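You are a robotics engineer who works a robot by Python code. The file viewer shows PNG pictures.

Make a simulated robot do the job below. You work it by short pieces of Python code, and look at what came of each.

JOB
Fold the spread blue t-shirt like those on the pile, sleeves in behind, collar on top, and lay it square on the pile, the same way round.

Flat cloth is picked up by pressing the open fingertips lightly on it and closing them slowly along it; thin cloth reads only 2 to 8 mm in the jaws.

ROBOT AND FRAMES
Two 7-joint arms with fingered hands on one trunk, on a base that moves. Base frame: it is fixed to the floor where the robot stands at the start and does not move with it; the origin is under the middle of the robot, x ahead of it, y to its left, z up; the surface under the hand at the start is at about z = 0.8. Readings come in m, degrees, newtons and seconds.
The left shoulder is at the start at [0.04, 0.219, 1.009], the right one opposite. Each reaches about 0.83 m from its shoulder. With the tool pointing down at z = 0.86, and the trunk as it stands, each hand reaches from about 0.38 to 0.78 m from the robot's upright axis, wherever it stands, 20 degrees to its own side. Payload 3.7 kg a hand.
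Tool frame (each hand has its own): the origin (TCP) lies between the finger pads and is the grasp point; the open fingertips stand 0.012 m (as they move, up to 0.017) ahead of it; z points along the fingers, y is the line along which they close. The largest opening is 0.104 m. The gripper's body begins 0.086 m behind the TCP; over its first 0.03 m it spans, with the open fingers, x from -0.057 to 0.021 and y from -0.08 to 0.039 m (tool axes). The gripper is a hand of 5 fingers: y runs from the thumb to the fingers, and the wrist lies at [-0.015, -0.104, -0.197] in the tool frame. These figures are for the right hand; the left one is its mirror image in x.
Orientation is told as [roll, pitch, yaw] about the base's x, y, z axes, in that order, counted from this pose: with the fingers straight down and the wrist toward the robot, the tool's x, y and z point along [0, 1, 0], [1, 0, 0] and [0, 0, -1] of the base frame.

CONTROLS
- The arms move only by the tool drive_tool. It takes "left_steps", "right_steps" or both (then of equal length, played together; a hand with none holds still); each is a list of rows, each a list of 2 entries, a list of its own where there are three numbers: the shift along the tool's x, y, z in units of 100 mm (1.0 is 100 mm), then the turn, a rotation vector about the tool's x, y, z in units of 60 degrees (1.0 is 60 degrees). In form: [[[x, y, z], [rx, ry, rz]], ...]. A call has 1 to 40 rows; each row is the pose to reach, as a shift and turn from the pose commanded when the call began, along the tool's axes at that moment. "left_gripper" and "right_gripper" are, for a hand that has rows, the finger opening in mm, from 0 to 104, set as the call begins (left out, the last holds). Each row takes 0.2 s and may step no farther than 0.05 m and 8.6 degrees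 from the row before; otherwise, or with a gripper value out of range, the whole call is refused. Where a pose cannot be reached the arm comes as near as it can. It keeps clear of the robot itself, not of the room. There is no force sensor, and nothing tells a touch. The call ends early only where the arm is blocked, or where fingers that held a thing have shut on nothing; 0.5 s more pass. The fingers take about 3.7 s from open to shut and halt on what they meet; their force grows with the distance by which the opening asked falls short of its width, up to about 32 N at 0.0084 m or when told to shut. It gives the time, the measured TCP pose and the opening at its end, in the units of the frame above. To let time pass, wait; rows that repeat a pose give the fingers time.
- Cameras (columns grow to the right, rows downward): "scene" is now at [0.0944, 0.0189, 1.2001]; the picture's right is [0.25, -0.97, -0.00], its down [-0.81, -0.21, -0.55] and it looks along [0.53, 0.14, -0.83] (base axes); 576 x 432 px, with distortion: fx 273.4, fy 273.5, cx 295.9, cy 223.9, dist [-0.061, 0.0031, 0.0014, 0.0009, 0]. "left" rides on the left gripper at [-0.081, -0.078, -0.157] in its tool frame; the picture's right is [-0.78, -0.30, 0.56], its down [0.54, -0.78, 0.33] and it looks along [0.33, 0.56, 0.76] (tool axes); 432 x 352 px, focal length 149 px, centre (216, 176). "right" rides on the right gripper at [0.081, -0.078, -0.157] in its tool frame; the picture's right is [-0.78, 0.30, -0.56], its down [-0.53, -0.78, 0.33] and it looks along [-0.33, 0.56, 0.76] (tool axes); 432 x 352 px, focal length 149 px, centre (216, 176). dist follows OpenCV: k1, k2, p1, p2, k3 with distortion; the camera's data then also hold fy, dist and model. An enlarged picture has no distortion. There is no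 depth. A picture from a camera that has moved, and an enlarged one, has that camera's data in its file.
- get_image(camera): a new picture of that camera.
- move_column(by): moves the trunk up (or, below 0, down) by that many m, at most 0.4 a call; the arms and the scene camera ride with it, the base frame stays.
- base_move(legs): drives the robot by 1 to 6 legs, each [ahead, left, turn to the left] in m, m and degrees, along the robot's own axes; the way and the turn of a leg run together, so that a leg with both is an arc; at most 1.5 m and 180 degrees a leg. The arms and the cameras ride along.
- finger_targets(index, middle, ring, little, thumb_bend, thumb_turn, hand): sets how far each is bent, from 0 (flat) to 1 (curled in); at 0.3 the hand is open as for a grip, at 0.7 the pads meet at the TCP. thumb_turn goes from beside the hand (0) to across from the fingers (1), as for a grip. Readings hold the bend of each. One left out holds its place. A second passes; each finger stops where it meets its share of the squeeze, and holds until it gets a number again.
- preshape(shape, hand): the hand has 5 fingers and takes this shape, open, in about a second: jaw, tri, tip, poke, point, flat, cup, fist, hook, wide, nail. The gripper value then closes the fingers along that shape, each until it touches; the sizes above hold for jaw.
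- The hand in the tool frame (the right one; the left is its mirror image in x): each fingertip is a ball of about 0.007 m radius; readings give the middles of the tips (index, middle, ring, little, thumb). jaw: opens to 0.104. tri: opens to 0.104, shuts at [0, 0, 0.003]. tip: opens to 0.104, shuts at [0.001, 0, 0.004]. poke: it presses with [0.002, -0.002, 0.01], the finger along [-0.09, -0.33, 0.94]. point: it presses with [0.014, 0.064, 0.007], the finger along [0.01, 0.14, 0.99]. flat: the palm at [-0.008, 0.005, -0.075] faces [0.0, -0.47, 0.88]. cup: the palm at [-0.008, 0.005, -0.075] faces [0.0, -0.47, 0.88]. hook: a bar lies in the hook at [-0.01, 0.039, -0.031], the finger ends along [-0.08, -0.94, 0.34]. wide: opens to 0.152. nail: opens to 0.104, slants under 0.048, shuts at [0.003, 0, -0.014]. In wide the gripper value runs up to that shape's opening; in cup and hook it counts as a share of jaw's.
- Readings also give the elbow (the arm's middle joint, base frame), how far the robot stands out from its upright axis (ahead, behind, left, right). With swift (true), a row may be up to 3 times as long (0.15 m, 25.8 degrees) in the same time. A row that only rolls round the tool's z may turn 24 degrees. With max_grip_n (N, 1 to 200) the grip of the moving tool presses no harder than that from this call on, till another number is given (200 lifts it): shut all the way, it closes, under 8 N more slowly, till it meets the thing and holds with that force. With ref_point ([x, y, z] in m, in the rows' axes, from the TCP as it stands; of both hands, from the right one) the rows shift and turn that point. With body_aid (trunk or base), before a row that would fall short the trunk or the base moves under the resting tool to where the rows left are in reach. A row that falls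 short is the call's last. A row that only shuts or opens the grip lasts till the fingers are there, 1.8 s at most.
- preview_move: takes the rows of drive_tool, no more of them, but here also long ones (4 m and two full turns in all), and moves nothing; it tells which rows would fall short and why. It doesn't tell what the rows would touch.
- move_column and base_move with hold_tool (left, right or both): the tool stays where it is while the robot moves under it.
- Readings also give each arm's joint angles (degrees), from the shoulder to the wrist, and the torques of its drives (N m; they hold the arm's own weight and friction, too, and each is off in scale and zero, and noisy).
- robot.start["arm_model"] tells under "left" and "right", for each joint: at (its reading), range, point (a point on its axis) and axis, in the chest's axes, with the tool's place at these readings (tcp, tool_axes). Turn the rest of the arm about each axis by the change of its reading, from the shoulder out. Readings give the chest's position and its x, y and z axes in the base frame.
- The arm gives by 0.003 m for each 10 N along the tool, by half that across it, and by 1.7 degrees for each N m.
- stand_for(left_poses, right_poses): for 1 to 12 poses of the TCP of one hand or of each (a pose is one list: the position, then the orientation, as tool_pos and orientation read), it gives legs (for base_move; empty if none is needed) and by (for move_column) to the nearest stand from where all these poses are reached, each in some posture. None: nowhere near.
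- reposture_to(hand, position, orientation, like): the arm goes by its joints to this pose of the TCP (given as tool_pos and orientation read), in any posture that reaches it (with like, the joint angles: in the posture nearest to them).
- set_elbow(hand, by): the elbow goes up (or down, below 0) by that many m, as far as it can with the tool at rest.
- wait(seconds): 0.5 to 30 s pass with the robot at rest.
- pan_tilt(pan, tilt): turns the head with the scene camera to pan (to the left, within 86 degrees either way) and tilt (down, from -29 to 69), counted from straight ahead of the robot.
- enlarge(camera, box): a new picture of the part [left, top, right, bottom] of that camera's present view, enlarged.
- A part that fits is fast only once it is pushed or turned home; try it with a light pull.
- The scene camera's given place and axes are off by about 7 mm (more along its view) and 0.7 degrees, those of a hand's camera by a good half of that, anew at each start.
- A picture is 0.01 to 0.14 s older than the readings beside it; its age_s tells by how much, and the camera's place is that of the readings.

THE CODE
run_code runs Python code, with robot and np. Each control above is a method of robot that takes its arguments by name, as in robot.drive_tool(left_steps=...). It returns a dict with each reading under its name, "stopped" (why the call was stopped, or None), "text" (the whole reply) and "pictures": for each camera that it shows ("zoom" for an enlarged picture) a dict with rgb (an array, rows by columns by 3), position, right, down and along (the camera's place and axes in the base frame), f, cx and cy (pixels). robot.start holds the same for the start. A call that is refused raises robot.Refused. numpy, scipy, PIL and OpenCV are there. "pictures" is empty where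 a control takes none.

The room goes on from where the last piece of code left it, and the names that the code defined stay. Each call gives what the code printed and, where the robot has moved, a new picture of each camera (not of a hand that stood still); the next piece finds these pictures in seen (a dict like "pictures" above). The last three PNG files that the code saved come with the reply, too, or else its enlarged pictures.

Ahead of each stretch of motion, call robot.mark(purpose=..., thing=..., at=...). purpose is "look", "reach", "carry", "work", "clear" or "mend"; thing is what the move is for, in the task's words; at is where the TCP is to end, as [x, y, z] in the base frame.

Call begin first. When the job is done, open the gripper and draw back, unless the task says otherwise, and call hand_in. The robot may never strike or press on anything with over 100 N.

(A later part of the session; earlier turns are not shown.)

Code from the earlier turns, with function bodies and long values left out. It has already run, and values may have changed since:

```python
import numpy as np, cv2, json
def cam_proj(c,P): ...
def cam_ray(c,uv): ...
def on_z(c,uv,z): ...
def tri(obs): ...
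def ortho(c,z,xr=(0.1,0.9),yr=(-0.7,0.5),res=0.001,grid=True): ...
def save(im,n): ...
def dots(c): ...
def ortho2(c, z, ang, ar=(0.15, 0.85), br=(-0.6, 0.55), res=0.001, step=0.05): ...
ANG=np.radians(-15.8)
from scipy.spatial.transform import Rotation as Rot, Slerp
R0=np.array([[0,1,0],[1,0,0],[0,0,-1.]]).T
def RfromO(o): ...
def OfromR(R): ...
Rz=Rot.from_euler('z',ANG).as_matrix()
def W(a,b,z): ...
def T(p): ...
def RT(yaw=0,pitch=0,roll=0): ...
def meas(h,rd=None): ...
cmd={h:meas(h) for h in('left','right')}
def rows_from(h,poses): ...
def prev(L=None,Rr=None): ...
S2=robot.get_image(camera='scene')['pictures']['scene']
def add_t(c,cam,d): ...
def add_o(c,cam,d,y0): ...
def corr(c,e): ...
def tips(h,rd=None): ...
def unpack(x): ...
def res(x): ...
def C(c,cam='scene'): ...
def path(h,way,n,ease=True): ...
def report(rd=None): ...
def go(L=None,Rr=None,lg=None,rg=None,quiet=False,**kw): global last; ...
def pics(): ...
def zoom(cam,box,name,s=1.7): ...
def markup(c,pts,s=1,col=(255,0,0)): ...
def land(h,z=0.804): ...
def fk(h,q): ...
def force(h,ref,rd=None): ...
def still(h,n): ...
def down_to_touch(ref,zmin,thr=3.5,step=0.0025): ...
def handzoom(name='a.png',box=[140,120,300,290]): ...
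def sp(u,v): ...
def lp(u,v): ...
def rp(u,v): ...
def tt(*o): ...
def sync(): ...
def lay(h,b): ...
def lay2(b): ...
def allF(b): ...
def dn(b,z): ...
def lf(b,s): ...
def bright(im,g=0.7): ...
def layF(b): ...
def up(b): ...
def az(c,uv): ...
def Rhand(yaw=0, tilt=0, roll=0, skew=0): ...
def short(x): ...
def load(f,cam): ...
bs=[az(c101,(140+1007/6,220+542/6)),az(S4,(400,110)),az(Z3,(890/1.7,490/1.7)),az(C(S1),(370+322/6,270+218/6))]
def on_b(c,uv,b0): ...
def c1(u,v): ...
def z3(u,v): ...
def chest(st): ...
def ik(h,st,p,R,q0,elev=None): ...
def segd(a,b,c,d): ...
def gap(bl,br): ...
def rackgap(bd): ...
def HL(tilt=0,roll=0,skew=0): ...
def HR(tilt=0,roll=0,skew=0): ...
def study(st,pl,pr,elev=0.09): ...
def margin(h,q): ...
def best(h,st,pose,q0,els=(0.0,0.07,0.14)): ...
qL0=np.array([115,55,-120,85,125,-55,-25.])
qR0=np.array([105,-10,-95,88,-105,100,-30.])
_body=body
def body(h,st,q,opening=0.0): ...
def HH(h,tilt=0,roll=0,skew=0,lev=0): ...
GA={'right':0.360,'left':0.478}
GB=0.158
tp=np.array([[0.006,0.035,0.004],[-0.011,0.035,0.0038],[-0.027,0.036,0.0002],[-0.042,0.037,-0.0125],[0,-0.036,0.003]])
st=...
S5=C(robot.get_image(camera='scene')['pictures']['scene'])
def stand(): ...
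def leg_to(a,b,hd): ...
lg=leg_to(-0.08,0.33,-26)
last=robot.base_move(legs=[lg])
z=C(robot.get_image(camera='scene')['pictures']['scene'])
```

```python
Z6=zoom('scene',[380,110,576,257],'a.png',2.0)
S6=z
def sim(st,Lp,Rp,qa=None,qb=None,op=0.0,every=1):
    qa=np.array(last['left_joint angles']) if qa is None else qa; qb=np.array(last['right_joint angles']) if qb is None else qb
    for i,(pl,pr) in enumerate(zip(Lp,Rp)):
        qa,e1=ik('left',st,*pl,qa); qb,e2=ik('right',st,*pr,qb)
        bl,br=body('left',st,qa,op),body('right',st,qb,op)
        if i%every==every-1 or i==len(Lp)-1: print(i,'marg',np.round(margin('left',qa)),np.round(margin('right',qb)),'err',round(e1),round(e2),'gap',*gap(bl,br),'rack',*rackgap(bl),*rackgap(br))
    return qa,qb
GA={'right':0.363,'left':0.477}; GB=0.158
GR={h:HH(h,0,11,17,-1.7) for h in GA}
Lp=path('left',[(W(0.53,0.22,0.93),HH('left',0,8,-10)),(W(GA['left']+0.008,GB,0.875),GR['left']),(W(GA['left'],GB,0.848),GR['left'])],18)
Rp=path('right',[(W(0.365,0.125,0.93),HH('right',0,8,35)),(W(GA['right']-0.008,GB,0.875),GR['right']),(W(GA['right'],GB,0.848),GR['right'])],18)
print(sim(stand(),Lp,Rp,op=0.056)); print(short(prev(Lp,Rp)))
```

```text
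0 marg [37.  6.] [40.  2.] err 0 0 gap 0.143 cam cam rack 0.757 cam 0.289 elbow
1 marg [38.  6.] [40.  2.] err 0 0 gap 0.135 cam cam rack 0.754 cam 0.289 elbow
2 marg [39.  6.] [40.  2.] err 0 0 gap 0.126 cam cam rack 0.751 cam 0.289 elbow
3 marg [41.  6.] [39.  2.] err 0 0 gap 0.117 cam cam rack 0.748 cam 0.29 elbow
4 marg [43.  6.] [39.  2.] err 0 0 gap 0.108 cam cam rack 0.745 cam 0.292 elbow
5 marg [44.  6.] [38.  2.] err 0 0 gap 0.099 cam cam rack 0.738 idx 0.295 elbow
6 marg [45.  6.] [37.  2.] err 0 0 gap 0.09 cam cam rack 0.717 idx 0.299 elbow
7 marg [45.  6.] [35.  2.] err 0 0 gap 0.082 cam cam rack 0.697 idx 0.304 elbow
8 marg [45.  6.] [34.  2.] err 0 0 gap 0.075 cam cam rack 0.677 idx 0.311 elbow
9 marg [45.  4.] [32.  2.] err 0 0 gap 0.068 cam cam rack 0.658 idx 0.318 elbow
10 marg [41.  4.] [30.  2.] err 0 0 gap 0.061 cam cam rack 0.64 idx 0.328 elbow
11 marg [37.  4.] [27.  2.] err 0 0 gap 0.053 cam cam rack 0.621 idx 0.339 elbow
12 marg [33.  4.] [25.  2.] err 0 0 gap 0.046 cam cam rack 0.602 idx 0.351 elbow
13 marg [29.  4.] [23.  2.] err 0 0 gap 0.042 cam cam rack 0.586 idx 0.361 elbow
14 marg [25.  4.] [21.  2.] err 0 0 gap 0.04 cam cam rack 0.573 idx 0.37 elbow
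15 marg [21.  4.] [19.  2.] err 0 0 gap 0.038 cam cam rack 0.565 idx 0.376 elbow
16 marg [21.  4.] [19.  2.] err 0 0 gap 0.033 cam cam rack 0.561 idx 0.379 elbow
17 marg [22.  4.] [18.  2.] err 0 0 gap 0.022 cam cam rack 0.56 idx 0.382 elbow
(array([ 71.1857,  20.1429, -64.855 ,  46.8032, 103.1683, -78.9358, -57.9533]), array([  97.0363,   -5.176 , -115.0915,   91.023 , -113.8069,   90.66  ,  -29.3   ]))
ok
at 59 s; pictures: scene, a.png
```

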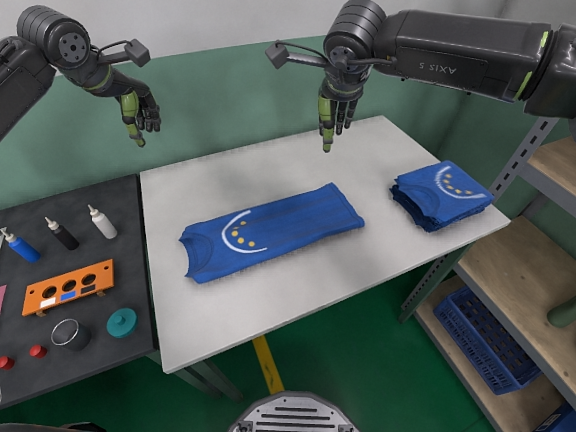

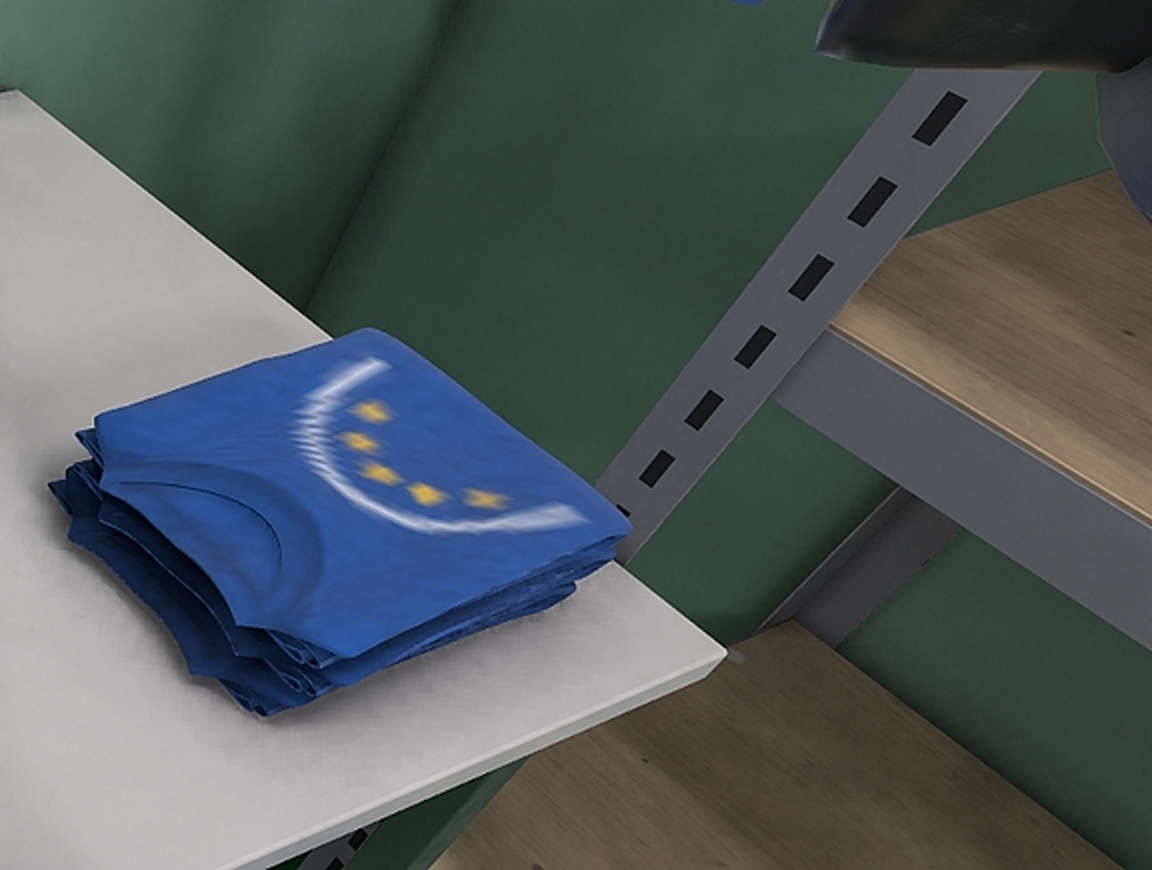

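```python
def z6(u,v): return (Z6,np.array([u,v])/2)
bs2=bs+[az(*z6(812,277))]
A=np.zeros((2,2));b=np.zeros(2)
for p,a,e in bs2:
    n=np.array([-np.sin(np.radians(a)),np.cos(np.radians(a))]); A+=np.outer(n,n); b+=n*(n@p[:2])
post=np.linalg.solve(A,b); print('post',post,'beam',on_b(*z6(828,326),post[1]),on_b(*z6(772,397),post[1]),on_b(*z6(1150,527),post[1]))
for n,a,b in[('collar near',(237,625),(167,463)),('collar far',(99,485),(80,240)),('bottom near tip',(190,673),(121,515)),('bottom far tip',(49,485),(54,300)),('near right',(632,528),(864,497)),('dot',(378,474),(488,322)),('dot',(486,498),(636,394)),('dot',(372,411),(522,240)),('far left',(97,416),(120,155))]:
    print(n,tt(z6(*a),z3(*b)))
go(Lp,Rp,56,56)
print(last['left_elbow'],last['right_elbow'],gap(body('left',stand(),last['left_joint angles'],.056),body('right',stand(),last['right_joint angles'],.056)))
zl=zoom('left',[130,110,330,300],None); zr=zoom('right',[102,110,302,300],None)
save(np.hstack([markup(zl,land('left',0.812),1.6),markup(zr,land('right',0.812),1.6)]),'a.png')
z=zoom('scene',[150,110,400,300],'b.png',2.0)
```

```text
post [ 0.2808 -0.4406] beam [ 0.2643 -0.4406  0.9501] [ 0.2631 -0.4406  0.9112] [ 0.1282 -0.4406  0.9491]
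collar near (array([ 0.286, -0.178,  0.845]), [array([0.1, 0.5]), array([ 0.1, -0.8])])
collar far (array([ 0.385, -0.176,  0.847]), [array([-0. ,  0.7]), array([ 0.2, -1. ])])
bottom near tip (array([ 0.293, -0.175,  0.804]), [array([0.1, 0.6]), array([ 0.1, -1. ])])
bottom far tip (array([ 0.413, -0.184,  0.802]), [array([ 2. , 13.4]), array([  1.6, -20.5])])
near right (array([ 0.257, -0.393,  0.85 ]), [array([0. , 0.4]), array([ 0.1, -0.8])])
dot (array([ 0.336, -0.309,  0.849]), [array([-0. ,  0.5]), array([ 0.2, -0.7])])
dot (array([ 0.299, -0.34 ,  0.852]), [array([-0. ,  0.5]), array([ 0.2, -0.8])])
dot (array([ 0.373, -0.339,  0.851]), [array([-0.1,  0.5]), array([ 0.3, -0.8])])
far left (array([ 0.422, -0.2  ,  0.855]), [array([-0. ,  0.4]), array([ 0.2, -0.6])])
t 63.1 stopped None []
left tcp [0.4774 0.1578 0.8485] err [ 0.0004 -0.0002  0.0005] ori [ -10.9   -1.8 -106.5] w 0.0542 tipz [0.8474 0.844  0.8443 0.8531 0.844 ] 
   tq [25.5, 0.38, 7.06, 3.07, 0.81, 0.33, -0.03] q [71.6, 21.0, -66.0, 48.5, 104.1, -78.2, -57.2]
right tcp [0.3629 0.1582 0.8492] err [-0.0001  0.0002  0.0012] ori [ 10.9  -1.6 -73.3] w 0.0542 tipz [0.8468 0.8449 0.8444 0.8537 0.8452] 
   tq [12.81, 0.44, 6.04, -0.04, -0.83, 0.52, 0.03] q [90.2, -2.2, -107.1, 91.8, -121.4, 98.5, -32.8]
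[0.464, 0.347, 1.0419] [0.1481, -0.0453, 1.1251] (np.float64(0.022), 'cam', 'cam')
at 63 s; pictures: scene, right, left, a.png, b.png
```

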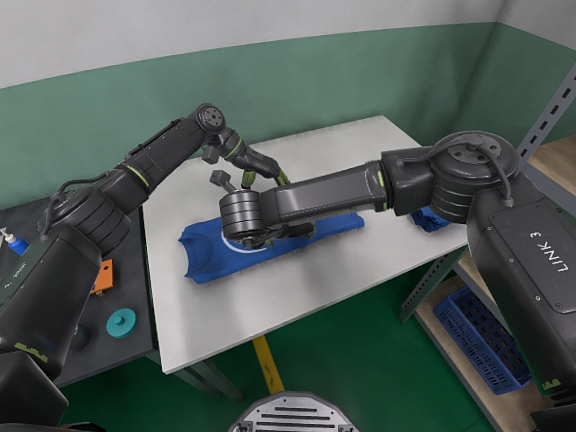

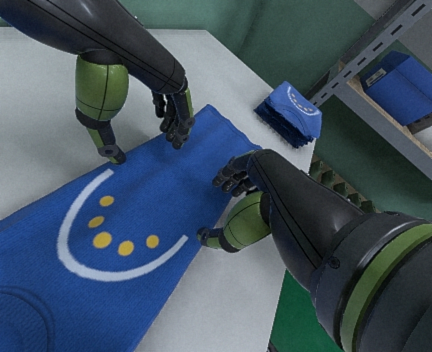

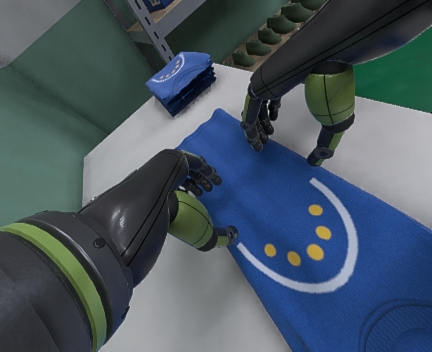

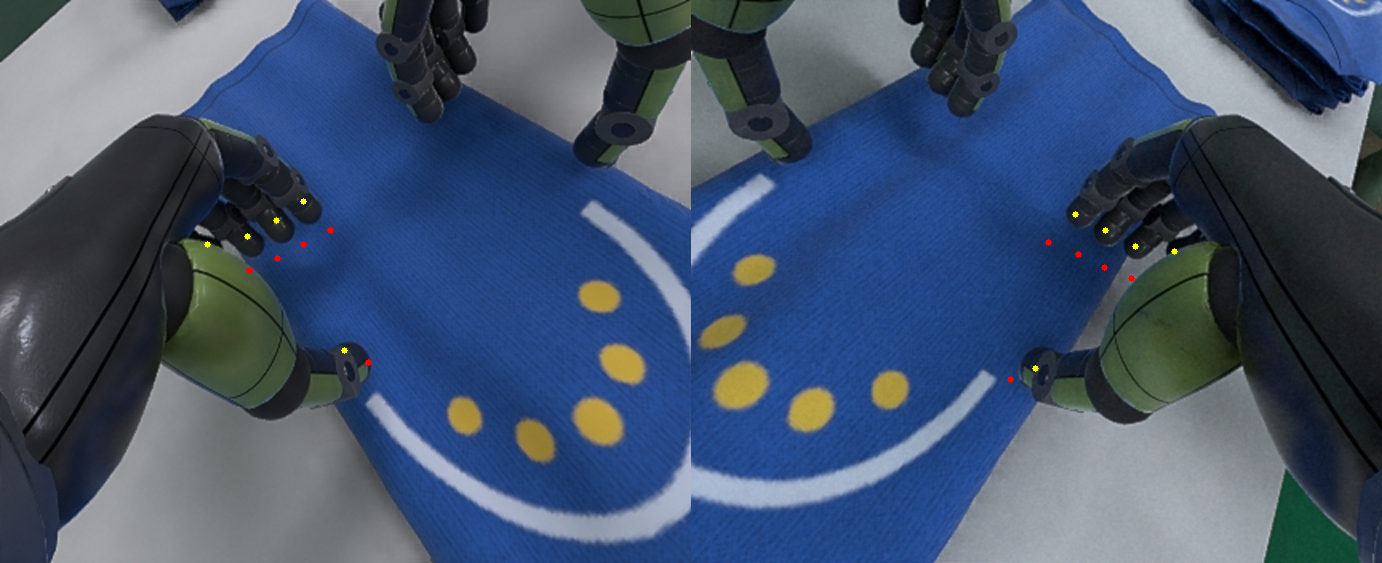

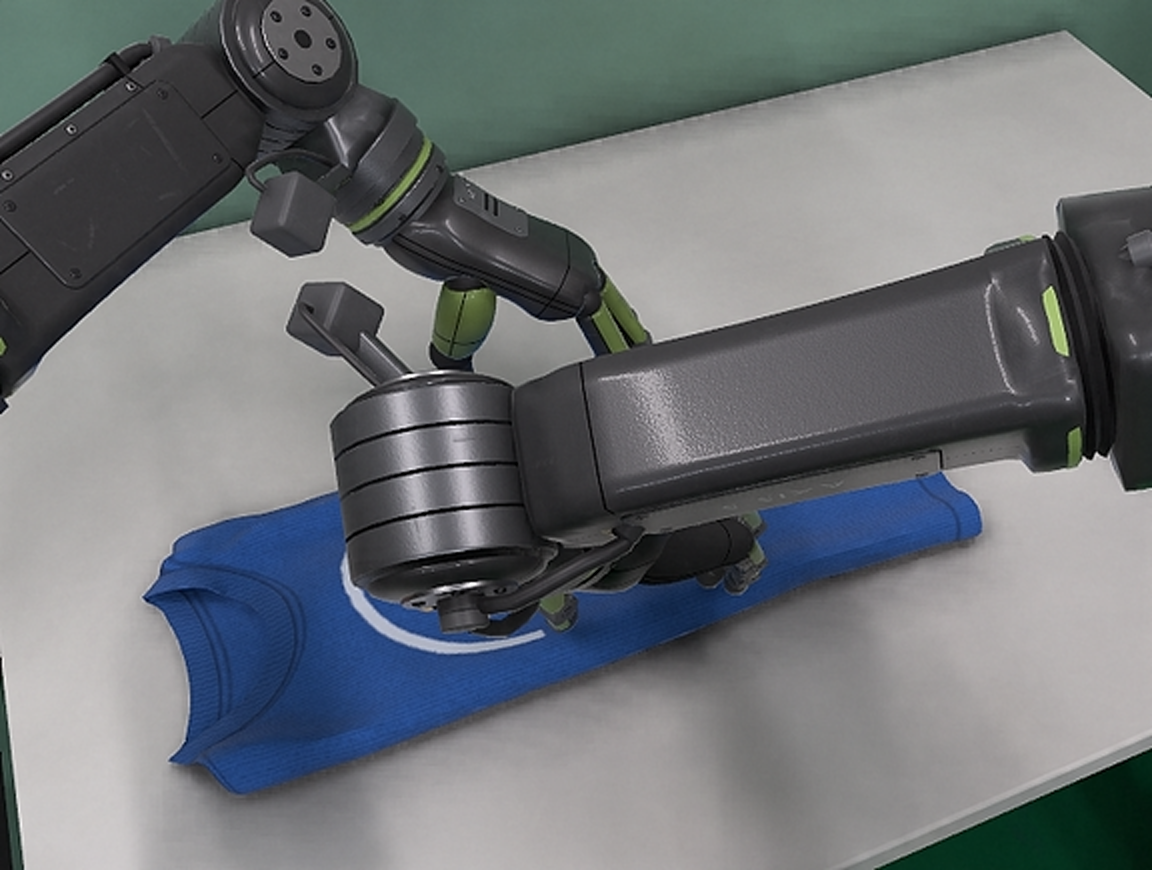

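```python
ref=last
go(path('left',[(W(GA['left'],GB,0.813),GR['left'])],4),path('right',[(W(GA['right'],GB,0.8135),GR['right'])],4))
print(force('left',ref),force('right',ref))
for it in range(2):
    mv={}
    for h in cmd:
        e=meas(h)[0][2]-cmd[h][0][2]
        if e<0.004: mv[h]=[(cmd[h][0]-[0,0,min(0.003,0.005-e)],cmd[h][1])]
    if not mv: break
    go(mv.get('left'),mv.get('right')); print(force('left',ref),force('right',ref))
handzoom(box=[130,110,330,300])
```

```text
t 64.6 stopped None []
left tcp [0.4766 0.1575 0.8146] err [-0.0004 -0.0005  0.0016] ori [ -10.8   -1.8 -106.5] w 0.0546 tipz [0.8135 0.8101 0.8096 0.8193 0.8101] 
   tq [23.55, 0.65, 6.08, 2.79, 0.67, 0.24, -0.1] q [68.9, 19.3, -66.1, 44.8, 103.5, -76.1, -61.0]
right tcp [0.3635 0.158  0.8173] err [0.0005 0.     0.0038] ori [ 10.9  -1.8 -73.3] w 0.0542 tipz [0.815  0.8131 0.8135 0.8219 0.8131] 
   tq [9.91, -0.04, 5.05, 0.73, -0.12, 0.18, -0.05] q [82.9, -2.1, -105.6, 89.2, -128.8, 99.8, -34.5]
[0.3883 0.5643 2.5987] [1.6674 0.0359 4.1315]
t 65.3 stopped None []
left tcp [0.4772 0.1577 0.8134] err [ 0.0002 -0.0003  0.0034] ori [ -10.7   -1.8 -106.6] w 0.0558 tipz [0.8123 0.809  0.8102 0.8182 0.8089] 
   tq [22.66, 0.38, 5.02, 2.18, 0.39, 0.24, -0.12] q [68.8, 19.1, -66.0, 44.2, 103.5, -76.1, -61.5]
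right tcp [0.3635 0.1577 0.8168] err [ 0.0005 -0.0003  0.0045] ori [ 10.9  -1.8 -73.3] w 0.0558 tipz [0.8145 0.8126 0.8135 0.8214 0.8126] 
   tq [9.34, 0.49, 4.4, 1.22, 0.0, -0.02, -0.04] q [82.9, -2.0, -105.7, 89.0, -128.9, 99.6, -34.5]
[0.308  0.7187 5.1745] [ 1.5131 -0.3808  5.9956]
t 66.0 stopped None []
left tcp [0.4774 0.1573 0.813 ] err [ 0.0004 -0.0007  0.0046] ori [ -10.7   -1.8 -106.5] w 0.0562 tipz [0.8119 0.8088 0.8093 0.8178 0.8085] 
   tq [21.78, 0.72, 4.15, 1.75, 0.19, 0.31, -0.09] q [68.9, 18.9, -66.0, 43.9, 103.4, -76.1, -61.7]
right tcp [0.3634 0.158  0.8169] err [0.0004 0.     0.0046] ori [ 10.9  -1.8 -73.4] w 0.0554 tipz [0.8146 0.8127 0.8126 0.8215 0.8137] 
   tq [9.62, -0.31, 4.01, 0.21, -0.06, 0.19, -0.07] q [82.8, -2.1, -105.7, 89.0, -128.8, 99.6, -34.5]
[0.0368 0.6629 6.9602] [0.8052 0.229  5.9539]
at 66 s; pictures: scene, right, left, a.png
```

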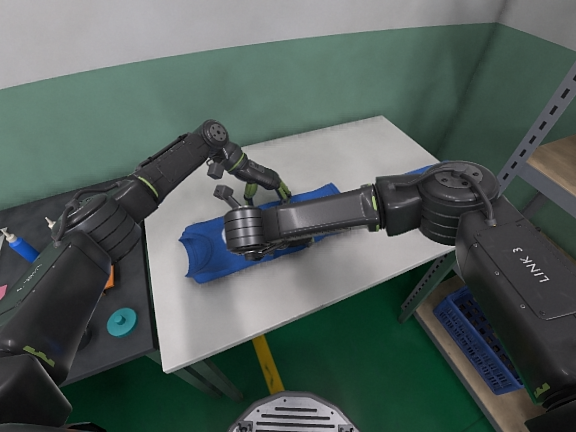

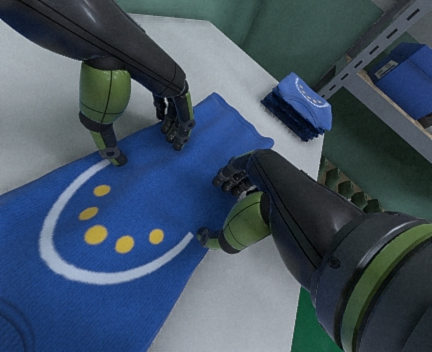

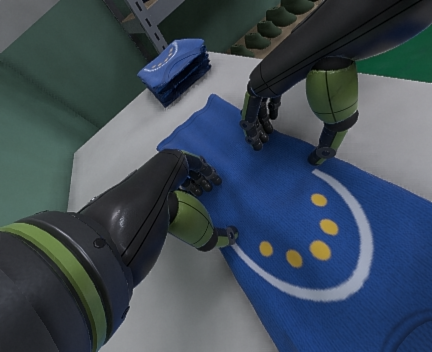

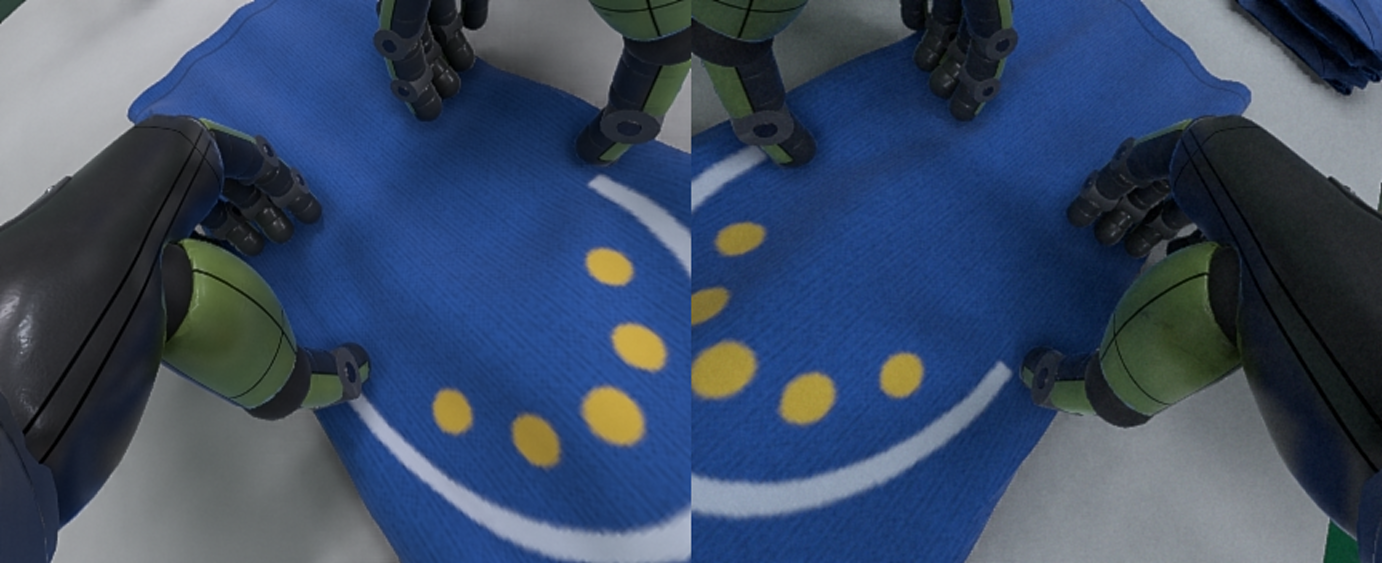

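```python
go(still('left',4),still('right',4),0,0)
print(force('left',ref),force('right',ref))
print(last['left_fingertips'],last['right_fingertips'])
handzoom(box=[130,80,400,320])
```

```text
t 69.8 stopped None []
left tcp [0.4775 0.1572 0.8134] err [ 0.0005 -0.0008  0.005 ] ori [ -10.7   -1.9 -106.6] w 0.0 tipz [0.8112 0.8075 0.8093 0.8171 0.8089] 
   tq [20.51, 1.52, 3.76, 1.51, -0.09, 0.39, -0.11] q [68.9, 18.9, -66.0, 43.7, 103.5, -76.2, -61.8]
right tcp [0.3642 0.1575 0.8169] err [ 0.0012 -0.0005  0.0046] ori [ 11.1  -1.8 -73.3] w 0.0 tipz [0.8134 0.8125 0.8125 0.8208 0.8148] 
   tq [8.91, -0.16, 4.36, 0.99, 0.29, 0.08, -0.13] q [82.9, -1.9, -105.6, 89.0, -129.0, 99.5, -34.5]
[-0.2767  0.1903  8.6615] [2.4986 0.4274 6.2276]
[[-0.0068, 0.0037, 0.0036], [0.0087, 0.0036, 0.0045], [0.0262, -0.0018, -0.0008], [0.0436, 0.0024, -0.0119], [-0.0009, -0.0139, 0.0043]] [[0.0065, 0.0045, 0.005], [-0.0091, 0.0067, 0.0029], [-0.0261, -0.0015, -0.0007], [-0.042, 0.0009, -0.0122], [0.0023, -0.0107, 0.0023]]
at 70 s; pictures: scene, right, left, a.png
```

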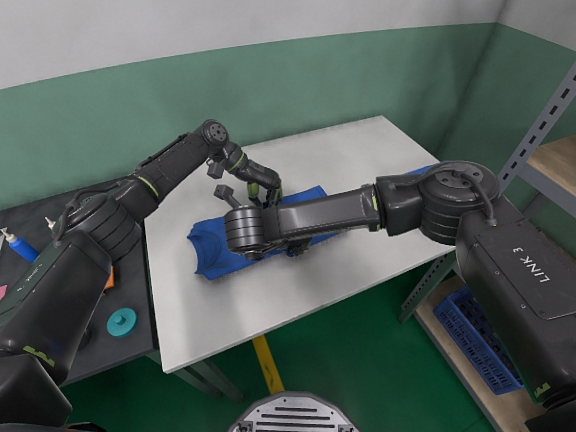

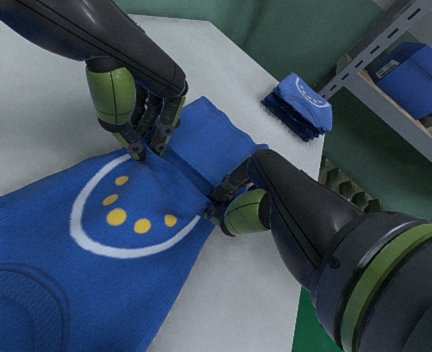

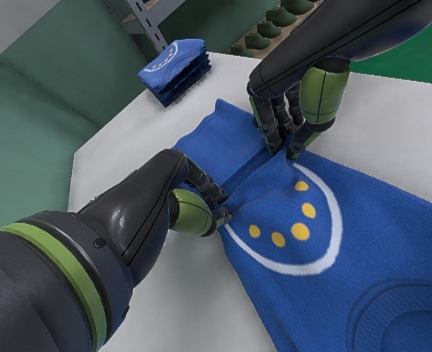

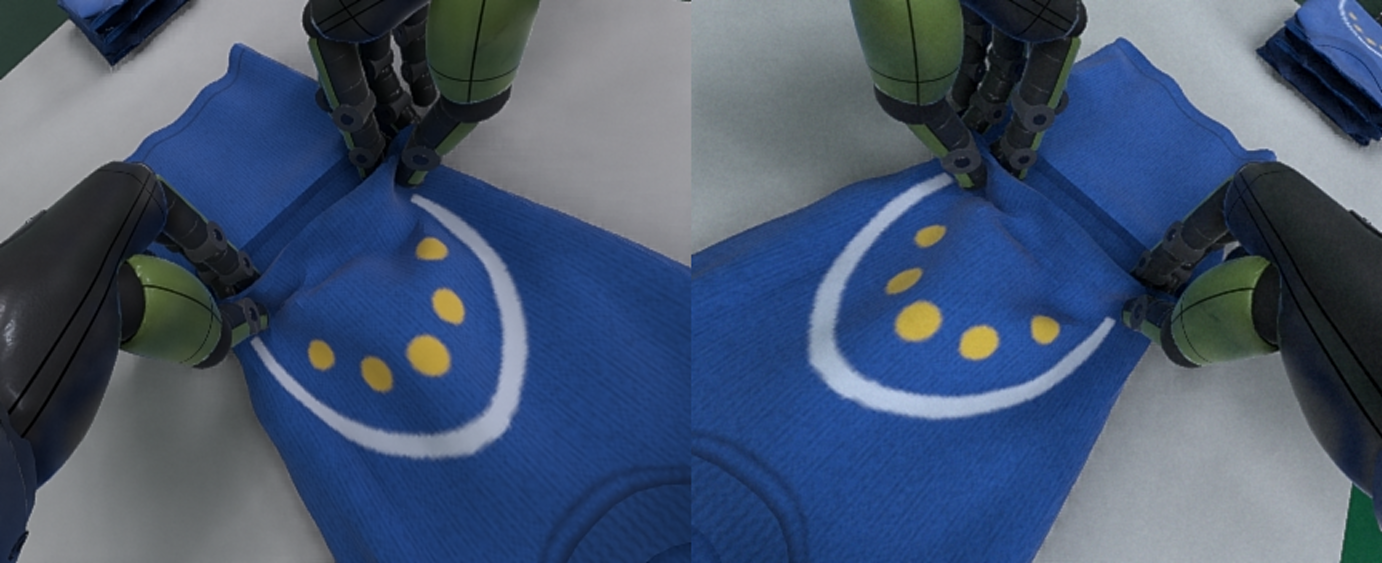

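```python
def pair(ac,b,z,tilt=0,roll=11,skew=17,sep=0.116,lev=0,rollR=None,skewR=None,tiltR=None):
    return ((W(ac+sep/2,b,z),HH('left',tilt,roll,skew,lev)),(W(ac-sep/2,b,z+0.003),HH('right',tilt if tiltR is None else tiltR,roll if rollR is None else rollR,skew if skewR is None else skewR,lev)))
def paths(prs,n,ease=True): return path('left',[p[0] for p in prs],n,ease),path('right',[p[1] for p in prs],n,ease)
robot.mark(purpose="work",thing="blue t-shirt: fold in half",at=list(W(0.40,0.14,1.01)))
Lp,Rp=paths([pair(0.42,GB,0.84,sep=0.115),pair(0.412,0.15,0.92,0,13,13,0.118)],9)
sim(stand(),Lp,Rp,every=3); x=short(prev(Lp,Rp)); print(x)
if x=='ok':
    go(Lp,Rp)
    handzoom(box=[130,80,432,352])
    z=zoom('scene',[150,130,400,320],'b.png',2.0)
```

```text
2 marg [20.  4.] [14.  6.] err 0 0 gap 0.021 cam cam rack 0.582 knuck 0.367 elbow
5 marg [24.  4.] [10.  6.] err 0 0 gap 0.022 cam cam rack 0.579 knuck 0.361 elbow
8 marg [26.  4.] [7. 6.] err 0 0 gap 0.023 cam cam rack 0.573 knuck 0.355 elbow
ok
t 72.3 stopped None []
left tcp [0.4706 0.1496 0.9211] err [-0.0004 -0.0004  0.0011] ori [ -12.9   -0.1 -102.8] w 0.0 tipz [0.9191 0.9149 0.9173 0.923  0.9171] 
   tq [26.57, 0.94, 7.54, 2.43, 0.65, 0.68, -0.09] q [78.0, 21.8, -65.4, 53.3, 104.1, -82.2, -44.7]
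right tcp [0.3531 0.1497 0.9232] err [ 0.0001 -0.0003  0.0002] ori [ 13.    0.1 -77.2] w 0.0 tipz [0.9196 0.9176 0.9186 0.9256 0.9201] 
   tq [12.78, 0.68, 6.54, -0.44, -0.35, 0.81, -0.08] q [98.2, 1.6, -100.9, 97.5, -113.4, 103.3, -30.5]
at 73 s; pictures: scene, right, left, a.png, b.png
```

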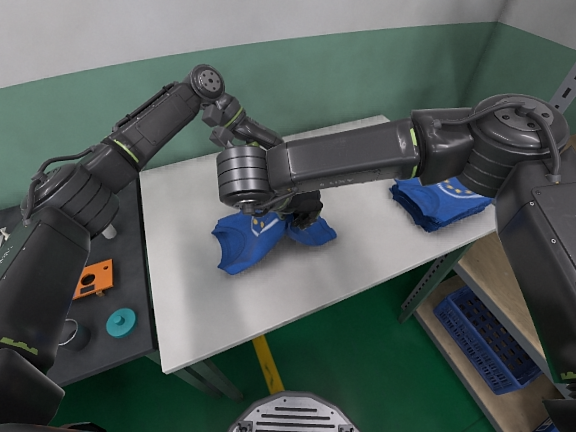

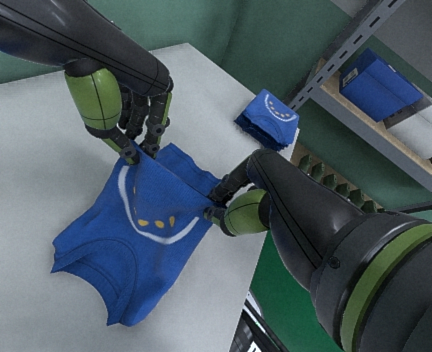

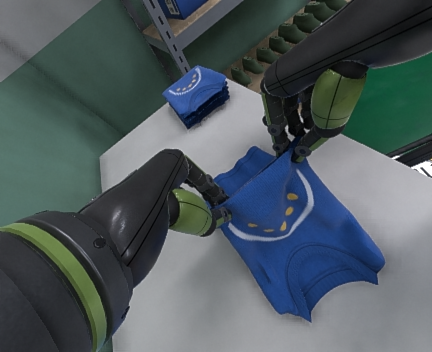

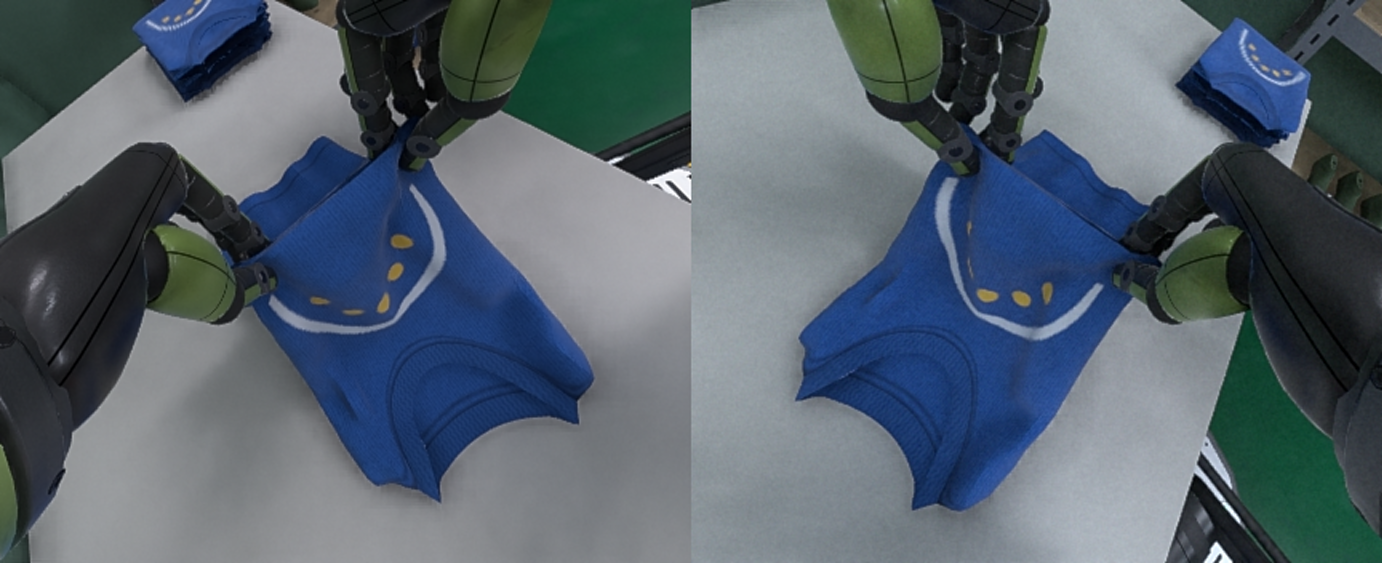

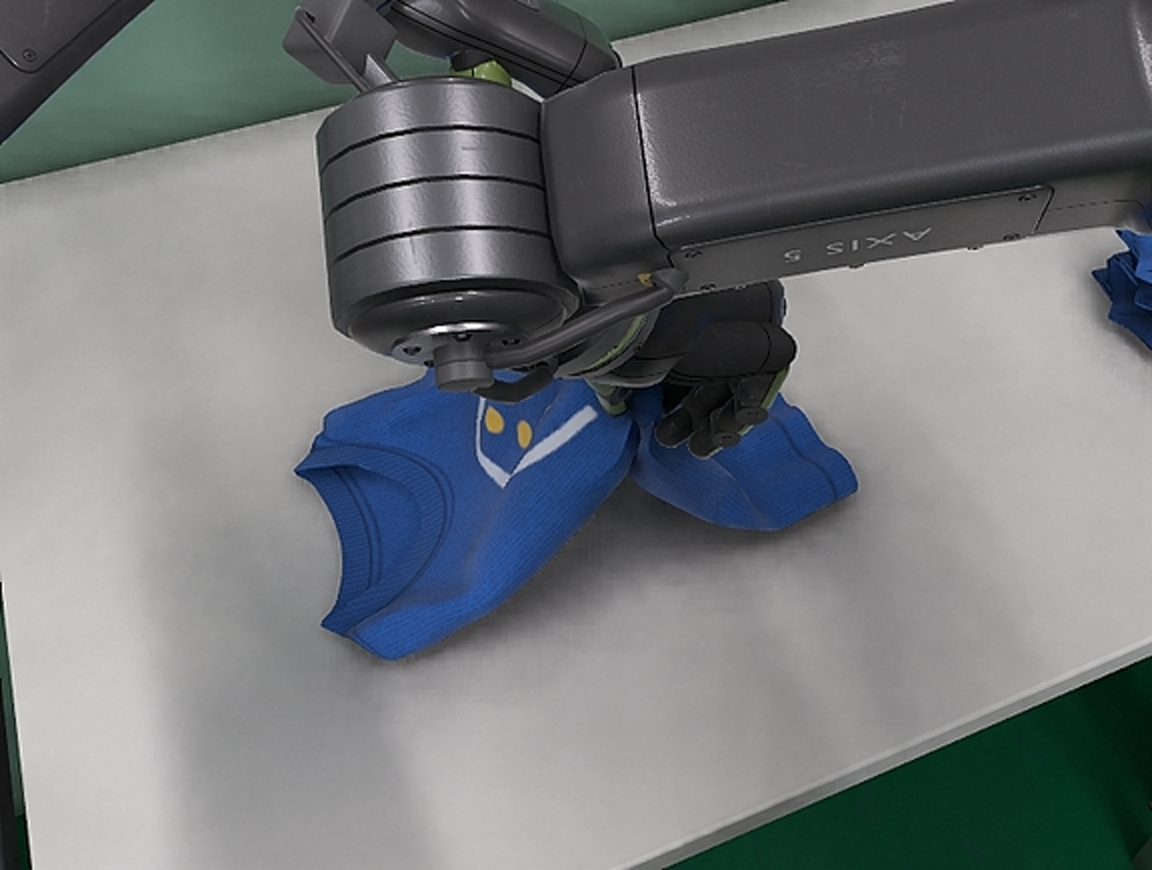

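```python
Lp,Rp=paths([pair(0.405,0.10,1.012,0,16,8,0.121)],7)
sim(stand(),Lp,Rp,every=3); x=short(prev(Lp,Rp)); print(x)
if x=='ok':
    go(Lp,Rp)
    handzoom(box=[160,100,400,320])
    z=zoom('scene',[180,110,400,290],'b.png',2.0)
```

```text
2 marg [23.  4.] [10.  6.] err 0 0 gap 0.025 cam cam rack 0.554 knuck 0.34 elbow
5 marg [15.  4.] [8. 6.] err 0 0 gap 0.028 cam cam rack 0.531 knuck 0.322 elbow
6 marg [13.  4.] [7. 6.] err 0 0 gap 0.029 cam cam rack 0.526 knuck 0.319 elbow
ok
t 77.2 stopped None []
left tcp [0.4651 0.0983 1.0132] err [-0.0004 -0.0017  0.0012] ori [-15.9   0.1 -98. ] w 0.0 tipz [1.0098 1.0066 1.008  1.0127 1.0093] 
   tq [26.72, 1.59, 5.91, 2.47, 0.42, 1.1, -0.09] q [88.6, 11.4, -63.5, 39.8, 104.4, -87.7, -37.2]
right tcp [0.344  0.0989 1.0159] err [-0.0005 -0.0011  0.0009] ori [ 16.   -0.1 -82. ] w 0.0 tipz [1.0127 1.01   1.0099 1.0161 1.0129] 
   tq [12.46, 1.55, 6.32, -0.88, -0.42, 0.82, -0.09] q [112.5, 9.7, -100.3, 101.6, -102.5, 102.6, -31.5]
at 78 s; pictures: scene, right, left, a.png, b.png
```

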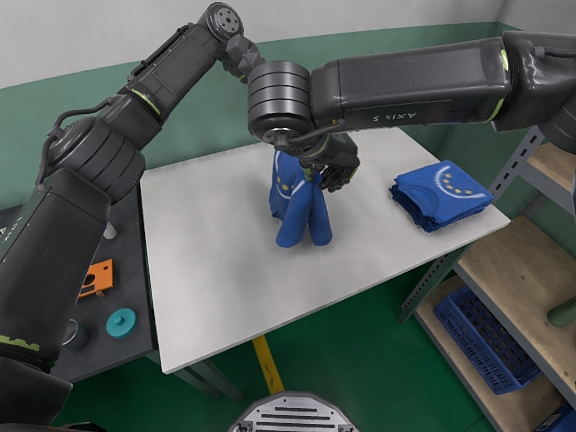

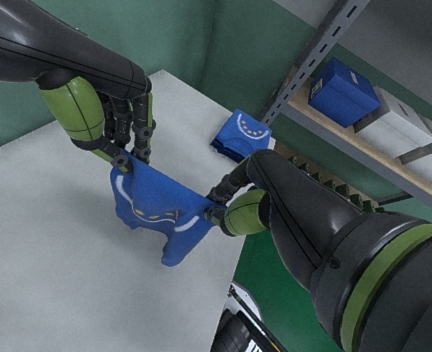

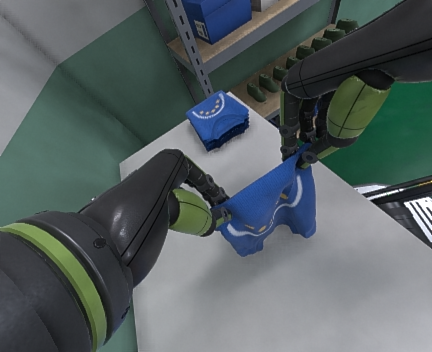

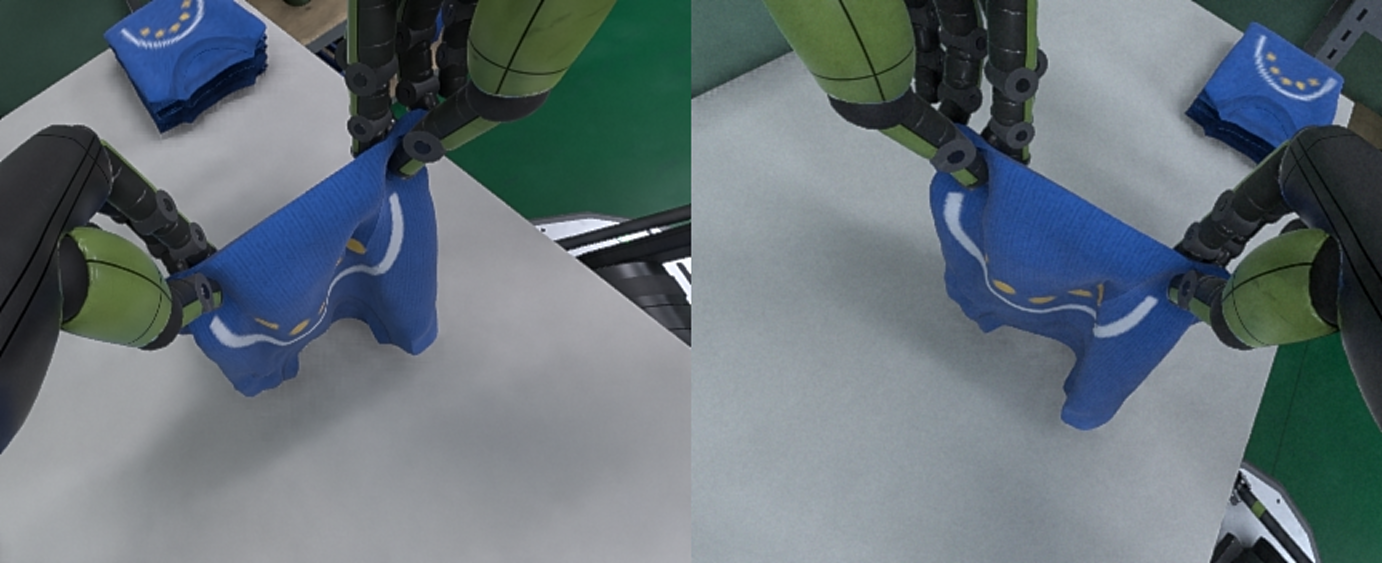

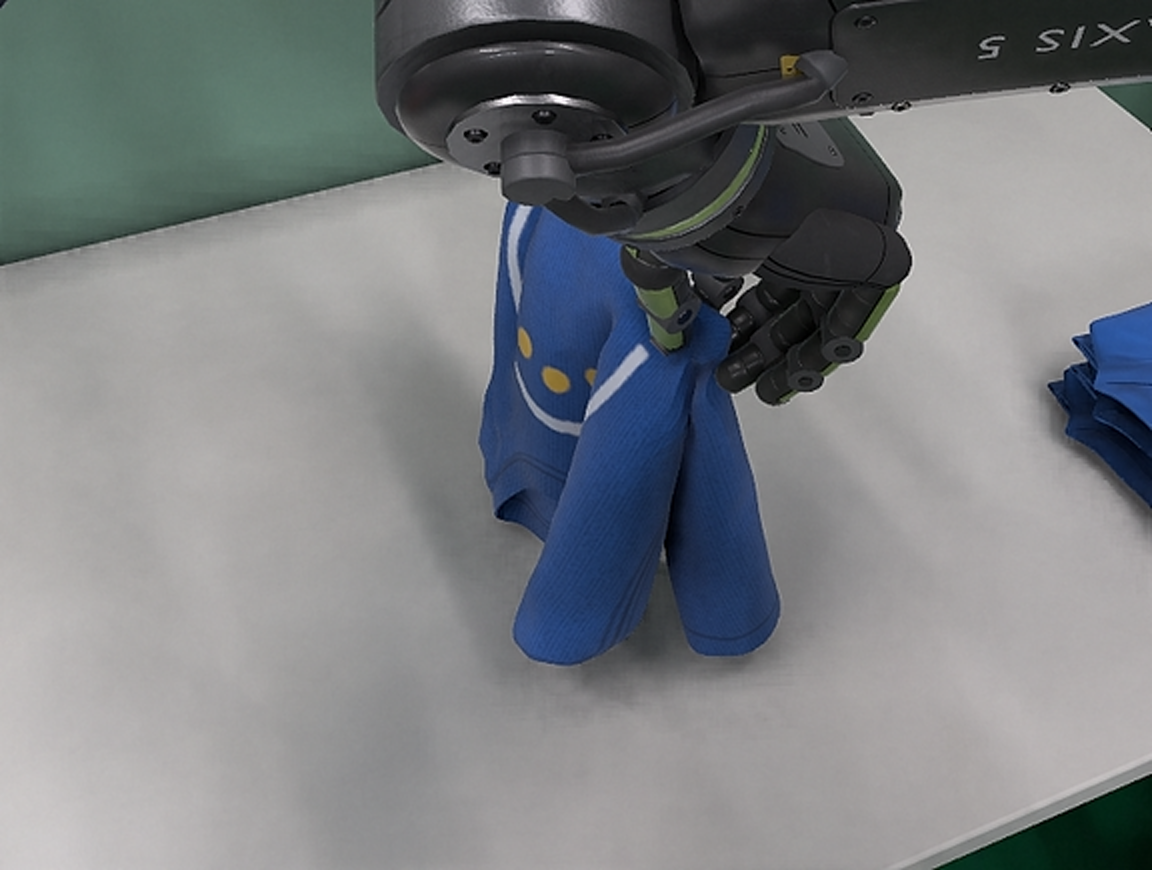

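```python
AC=0.339
qa0=np.array(last['left_joint angles']); qb0=np.array(last['right_joint angles'])
p_start=pair(AC,-0.13,1.012,10,15,8,0.121,rollR=18,skewR=6)
p_end=pair(AC,-0.372,0.885,4,15,8,0.121,rollR=20,skewR=2,tiltR=0)
for st in[(-0.06,0.09,-52,0.12),(-0.06,0.11,-56,0.12),(-0.05,0.11,-60,0.12),(-0.04,0.12,-58,0.12)]:
    print(st)
    for pp in(p_start,p_end):
        o=[]
        for el in(-0.03,0.04,0.11):
            a,e1=ik('left',st,*pp[0],qa0,el); b,e2=ik('right',st,*pp[1],qb0,el)
            bl,br=body('left',st,a),body('right',st,b)
            o.append((round(margin('left',a)[0]-e1),margin('left',a)[1],round(margin('right',b)[0]-e2),margin('right',b)[1],float(gap(bl,br)[0]),rackgap({k:br[k] for k in('upper','elbow','fore')})[0]))
        print('   ',o)
print(rackgap(br),rackgap(body('right',st,b,0.036)),rackgap(bl))
```

```text
(-0.06, 0.09, -52, 0.12)
    [(28, 6, 0, 6, 0.029, 0.085), (42, 6, 7, 6, 0.029, 0.085), (20, 3, 20, 2, 0.029, 0.087)]
    [(8, 4, 27, 5, 0.03, 0.016), (0, 5, 34, 3, 0.03, 0.017), (0, 5, 15, 3, 0.029, 0.044)]
(-0.06, 0.11, -56, 0.12)
    [(28, 6, 0, 6, 0.029, 0.106), (42, 6, 10, 6, 0.029, 0.105), (17, 3, 19, 2, 0.029, 0.107)]
    [(7, 4, 28, 5, 0.03, 0.048), (0, 5, 33, 2, 0.03, 0.049), (0, 5, 13, 3, 0.029, 0.078)]
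(-0.05, 0.11, -60, 0.12)
    [(29, 6, 0, 6, 0.029, 0.113), (43, 4, 11, 6, 0.029, 0.112), (10, 3, 17, 2, 0.029, 0.114)]
    [(21, 4, 28, 5, 0.03, 0.059), (5, 5, 30, 2, 0.03, 0.06), (0, 5, 13, 3, 0.03, 0.089)]
(-0.04, 0.12, -58, 0.12)
    [(29, 6, 0, 6, 0.029, 0.107), (44, 6, 11, 6, 0.029, 0.107), (17, 3, 21, 2, 0.029, 0.109)]
    [(15, 4, 28, 5, 0.03, 0.057), (0, 5, 34, 3, 0.03, 0.058), (0, 5, 13, 3, 0.029, 0.085)]
(0.024, 'knuck') (0.011, 'lit') (0.098, 'idx')
at 78 s; pictures: none, as the robot has not moved
```

```python
robot.mark(purpose="carry",thing="blue t-shirt to the pile",at=list(W(AC,-0.372,0.885)))
Lp,Rp=paths([pair(AC,0.035,1.016,10,15,8,0.121,rollR=18,skewR=6)],6)
sim(stand(),Lp,Rp,every=3); x=short(prev(Lp,Rp)); print(x)
if x=='ok':
    go(Lp,Rp)
    s=stand(); last=robot.base_move(legs=[leg_to(s[0],s[1]-0.15,s[2])]); sync(); report(); print(stand(),T(last['right_elbow']))
    handzoom(box=[160,100,400,320])
    z=zoom('scene',[220,110,440,290],'b.png',2.0)
```

```text
2 marg [13.  4.] [15.  6.] err 0 0 gap 0.029 cam cam rack 0.478 knuck 0.276 elbow
5 marg [7. 4.] [17.  6.] err 0 0 gap 0.029 cam cam rack 0.431 knuck 0.235 elbow
ok
t 80.2 stopped None []
left tcp [0.3982 0.0326 1.0167] err [-0.0013 -0.0024  0.0007] ori [-16.3  10.1 -98.2] w 0.0 tipz [1.0142 1.0094 1.0122 1.0155 1.0153] 
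   tq [25.91, 1.95, 5.79, 1.82, 0.29, 0.81, -0.09] q [93.7, -1.9, -71.4, 34.0, 103.7, -88.4, -27.6]
right tcp [0.2776 0.0337 1.019 ] err [-0.0009 -0.0013  0.    ] ori [ 19.4   9.9 -83.9] w 0.0 tipz [1.0159 1.0117 1.0124 1.0164 1.0178] 
   tq [10.3, -0.78, 5.59, -1.66, -0.39, 0.65, -0.1] q [116.2, 31.6, -101.2, 119.4, -99.0, 94.8, -29.2]
t 82.1 stopped None []
left tcp [ 0.3982 -0.1196  1.0165] err [0.    0.    0.001] ori [-16.4  10.1 -98.2] w 0.0 tipz [1.014  1.0091 1.012  1.0152 1.0148] 
   tq [26.72, 2.64, 5.32, 1.31, 0.32, 0.71, -0.07] q [93.8, -2.2, -71.3, 33.4, 103.6, -88.5, -27.9]
right tcp [ 0.2775 -0.1187  1.0187] err [0.    0.    0.001] ori [ 19.3   9.9 -83.9] w 0.0 tipz [1.0156 1.0114 1.0121 1.0162 1.0175] 
   tq [10.83, -0.23, 6.27, -0.68, -0.38, 0.62, -0.01] q [116.3, 31.6, -101.2, 119.2, -98.9, 94.8, -29.4]
(np.float64(-0.08093945502047854), np.float64(0.1707116124374318), np.float64(-25.900000000000002), 0.12080000000000002) [ 0.0184 -0.2889  1.2499]
at 83 s; pictures: scene, right, left, a.png, b.png
```

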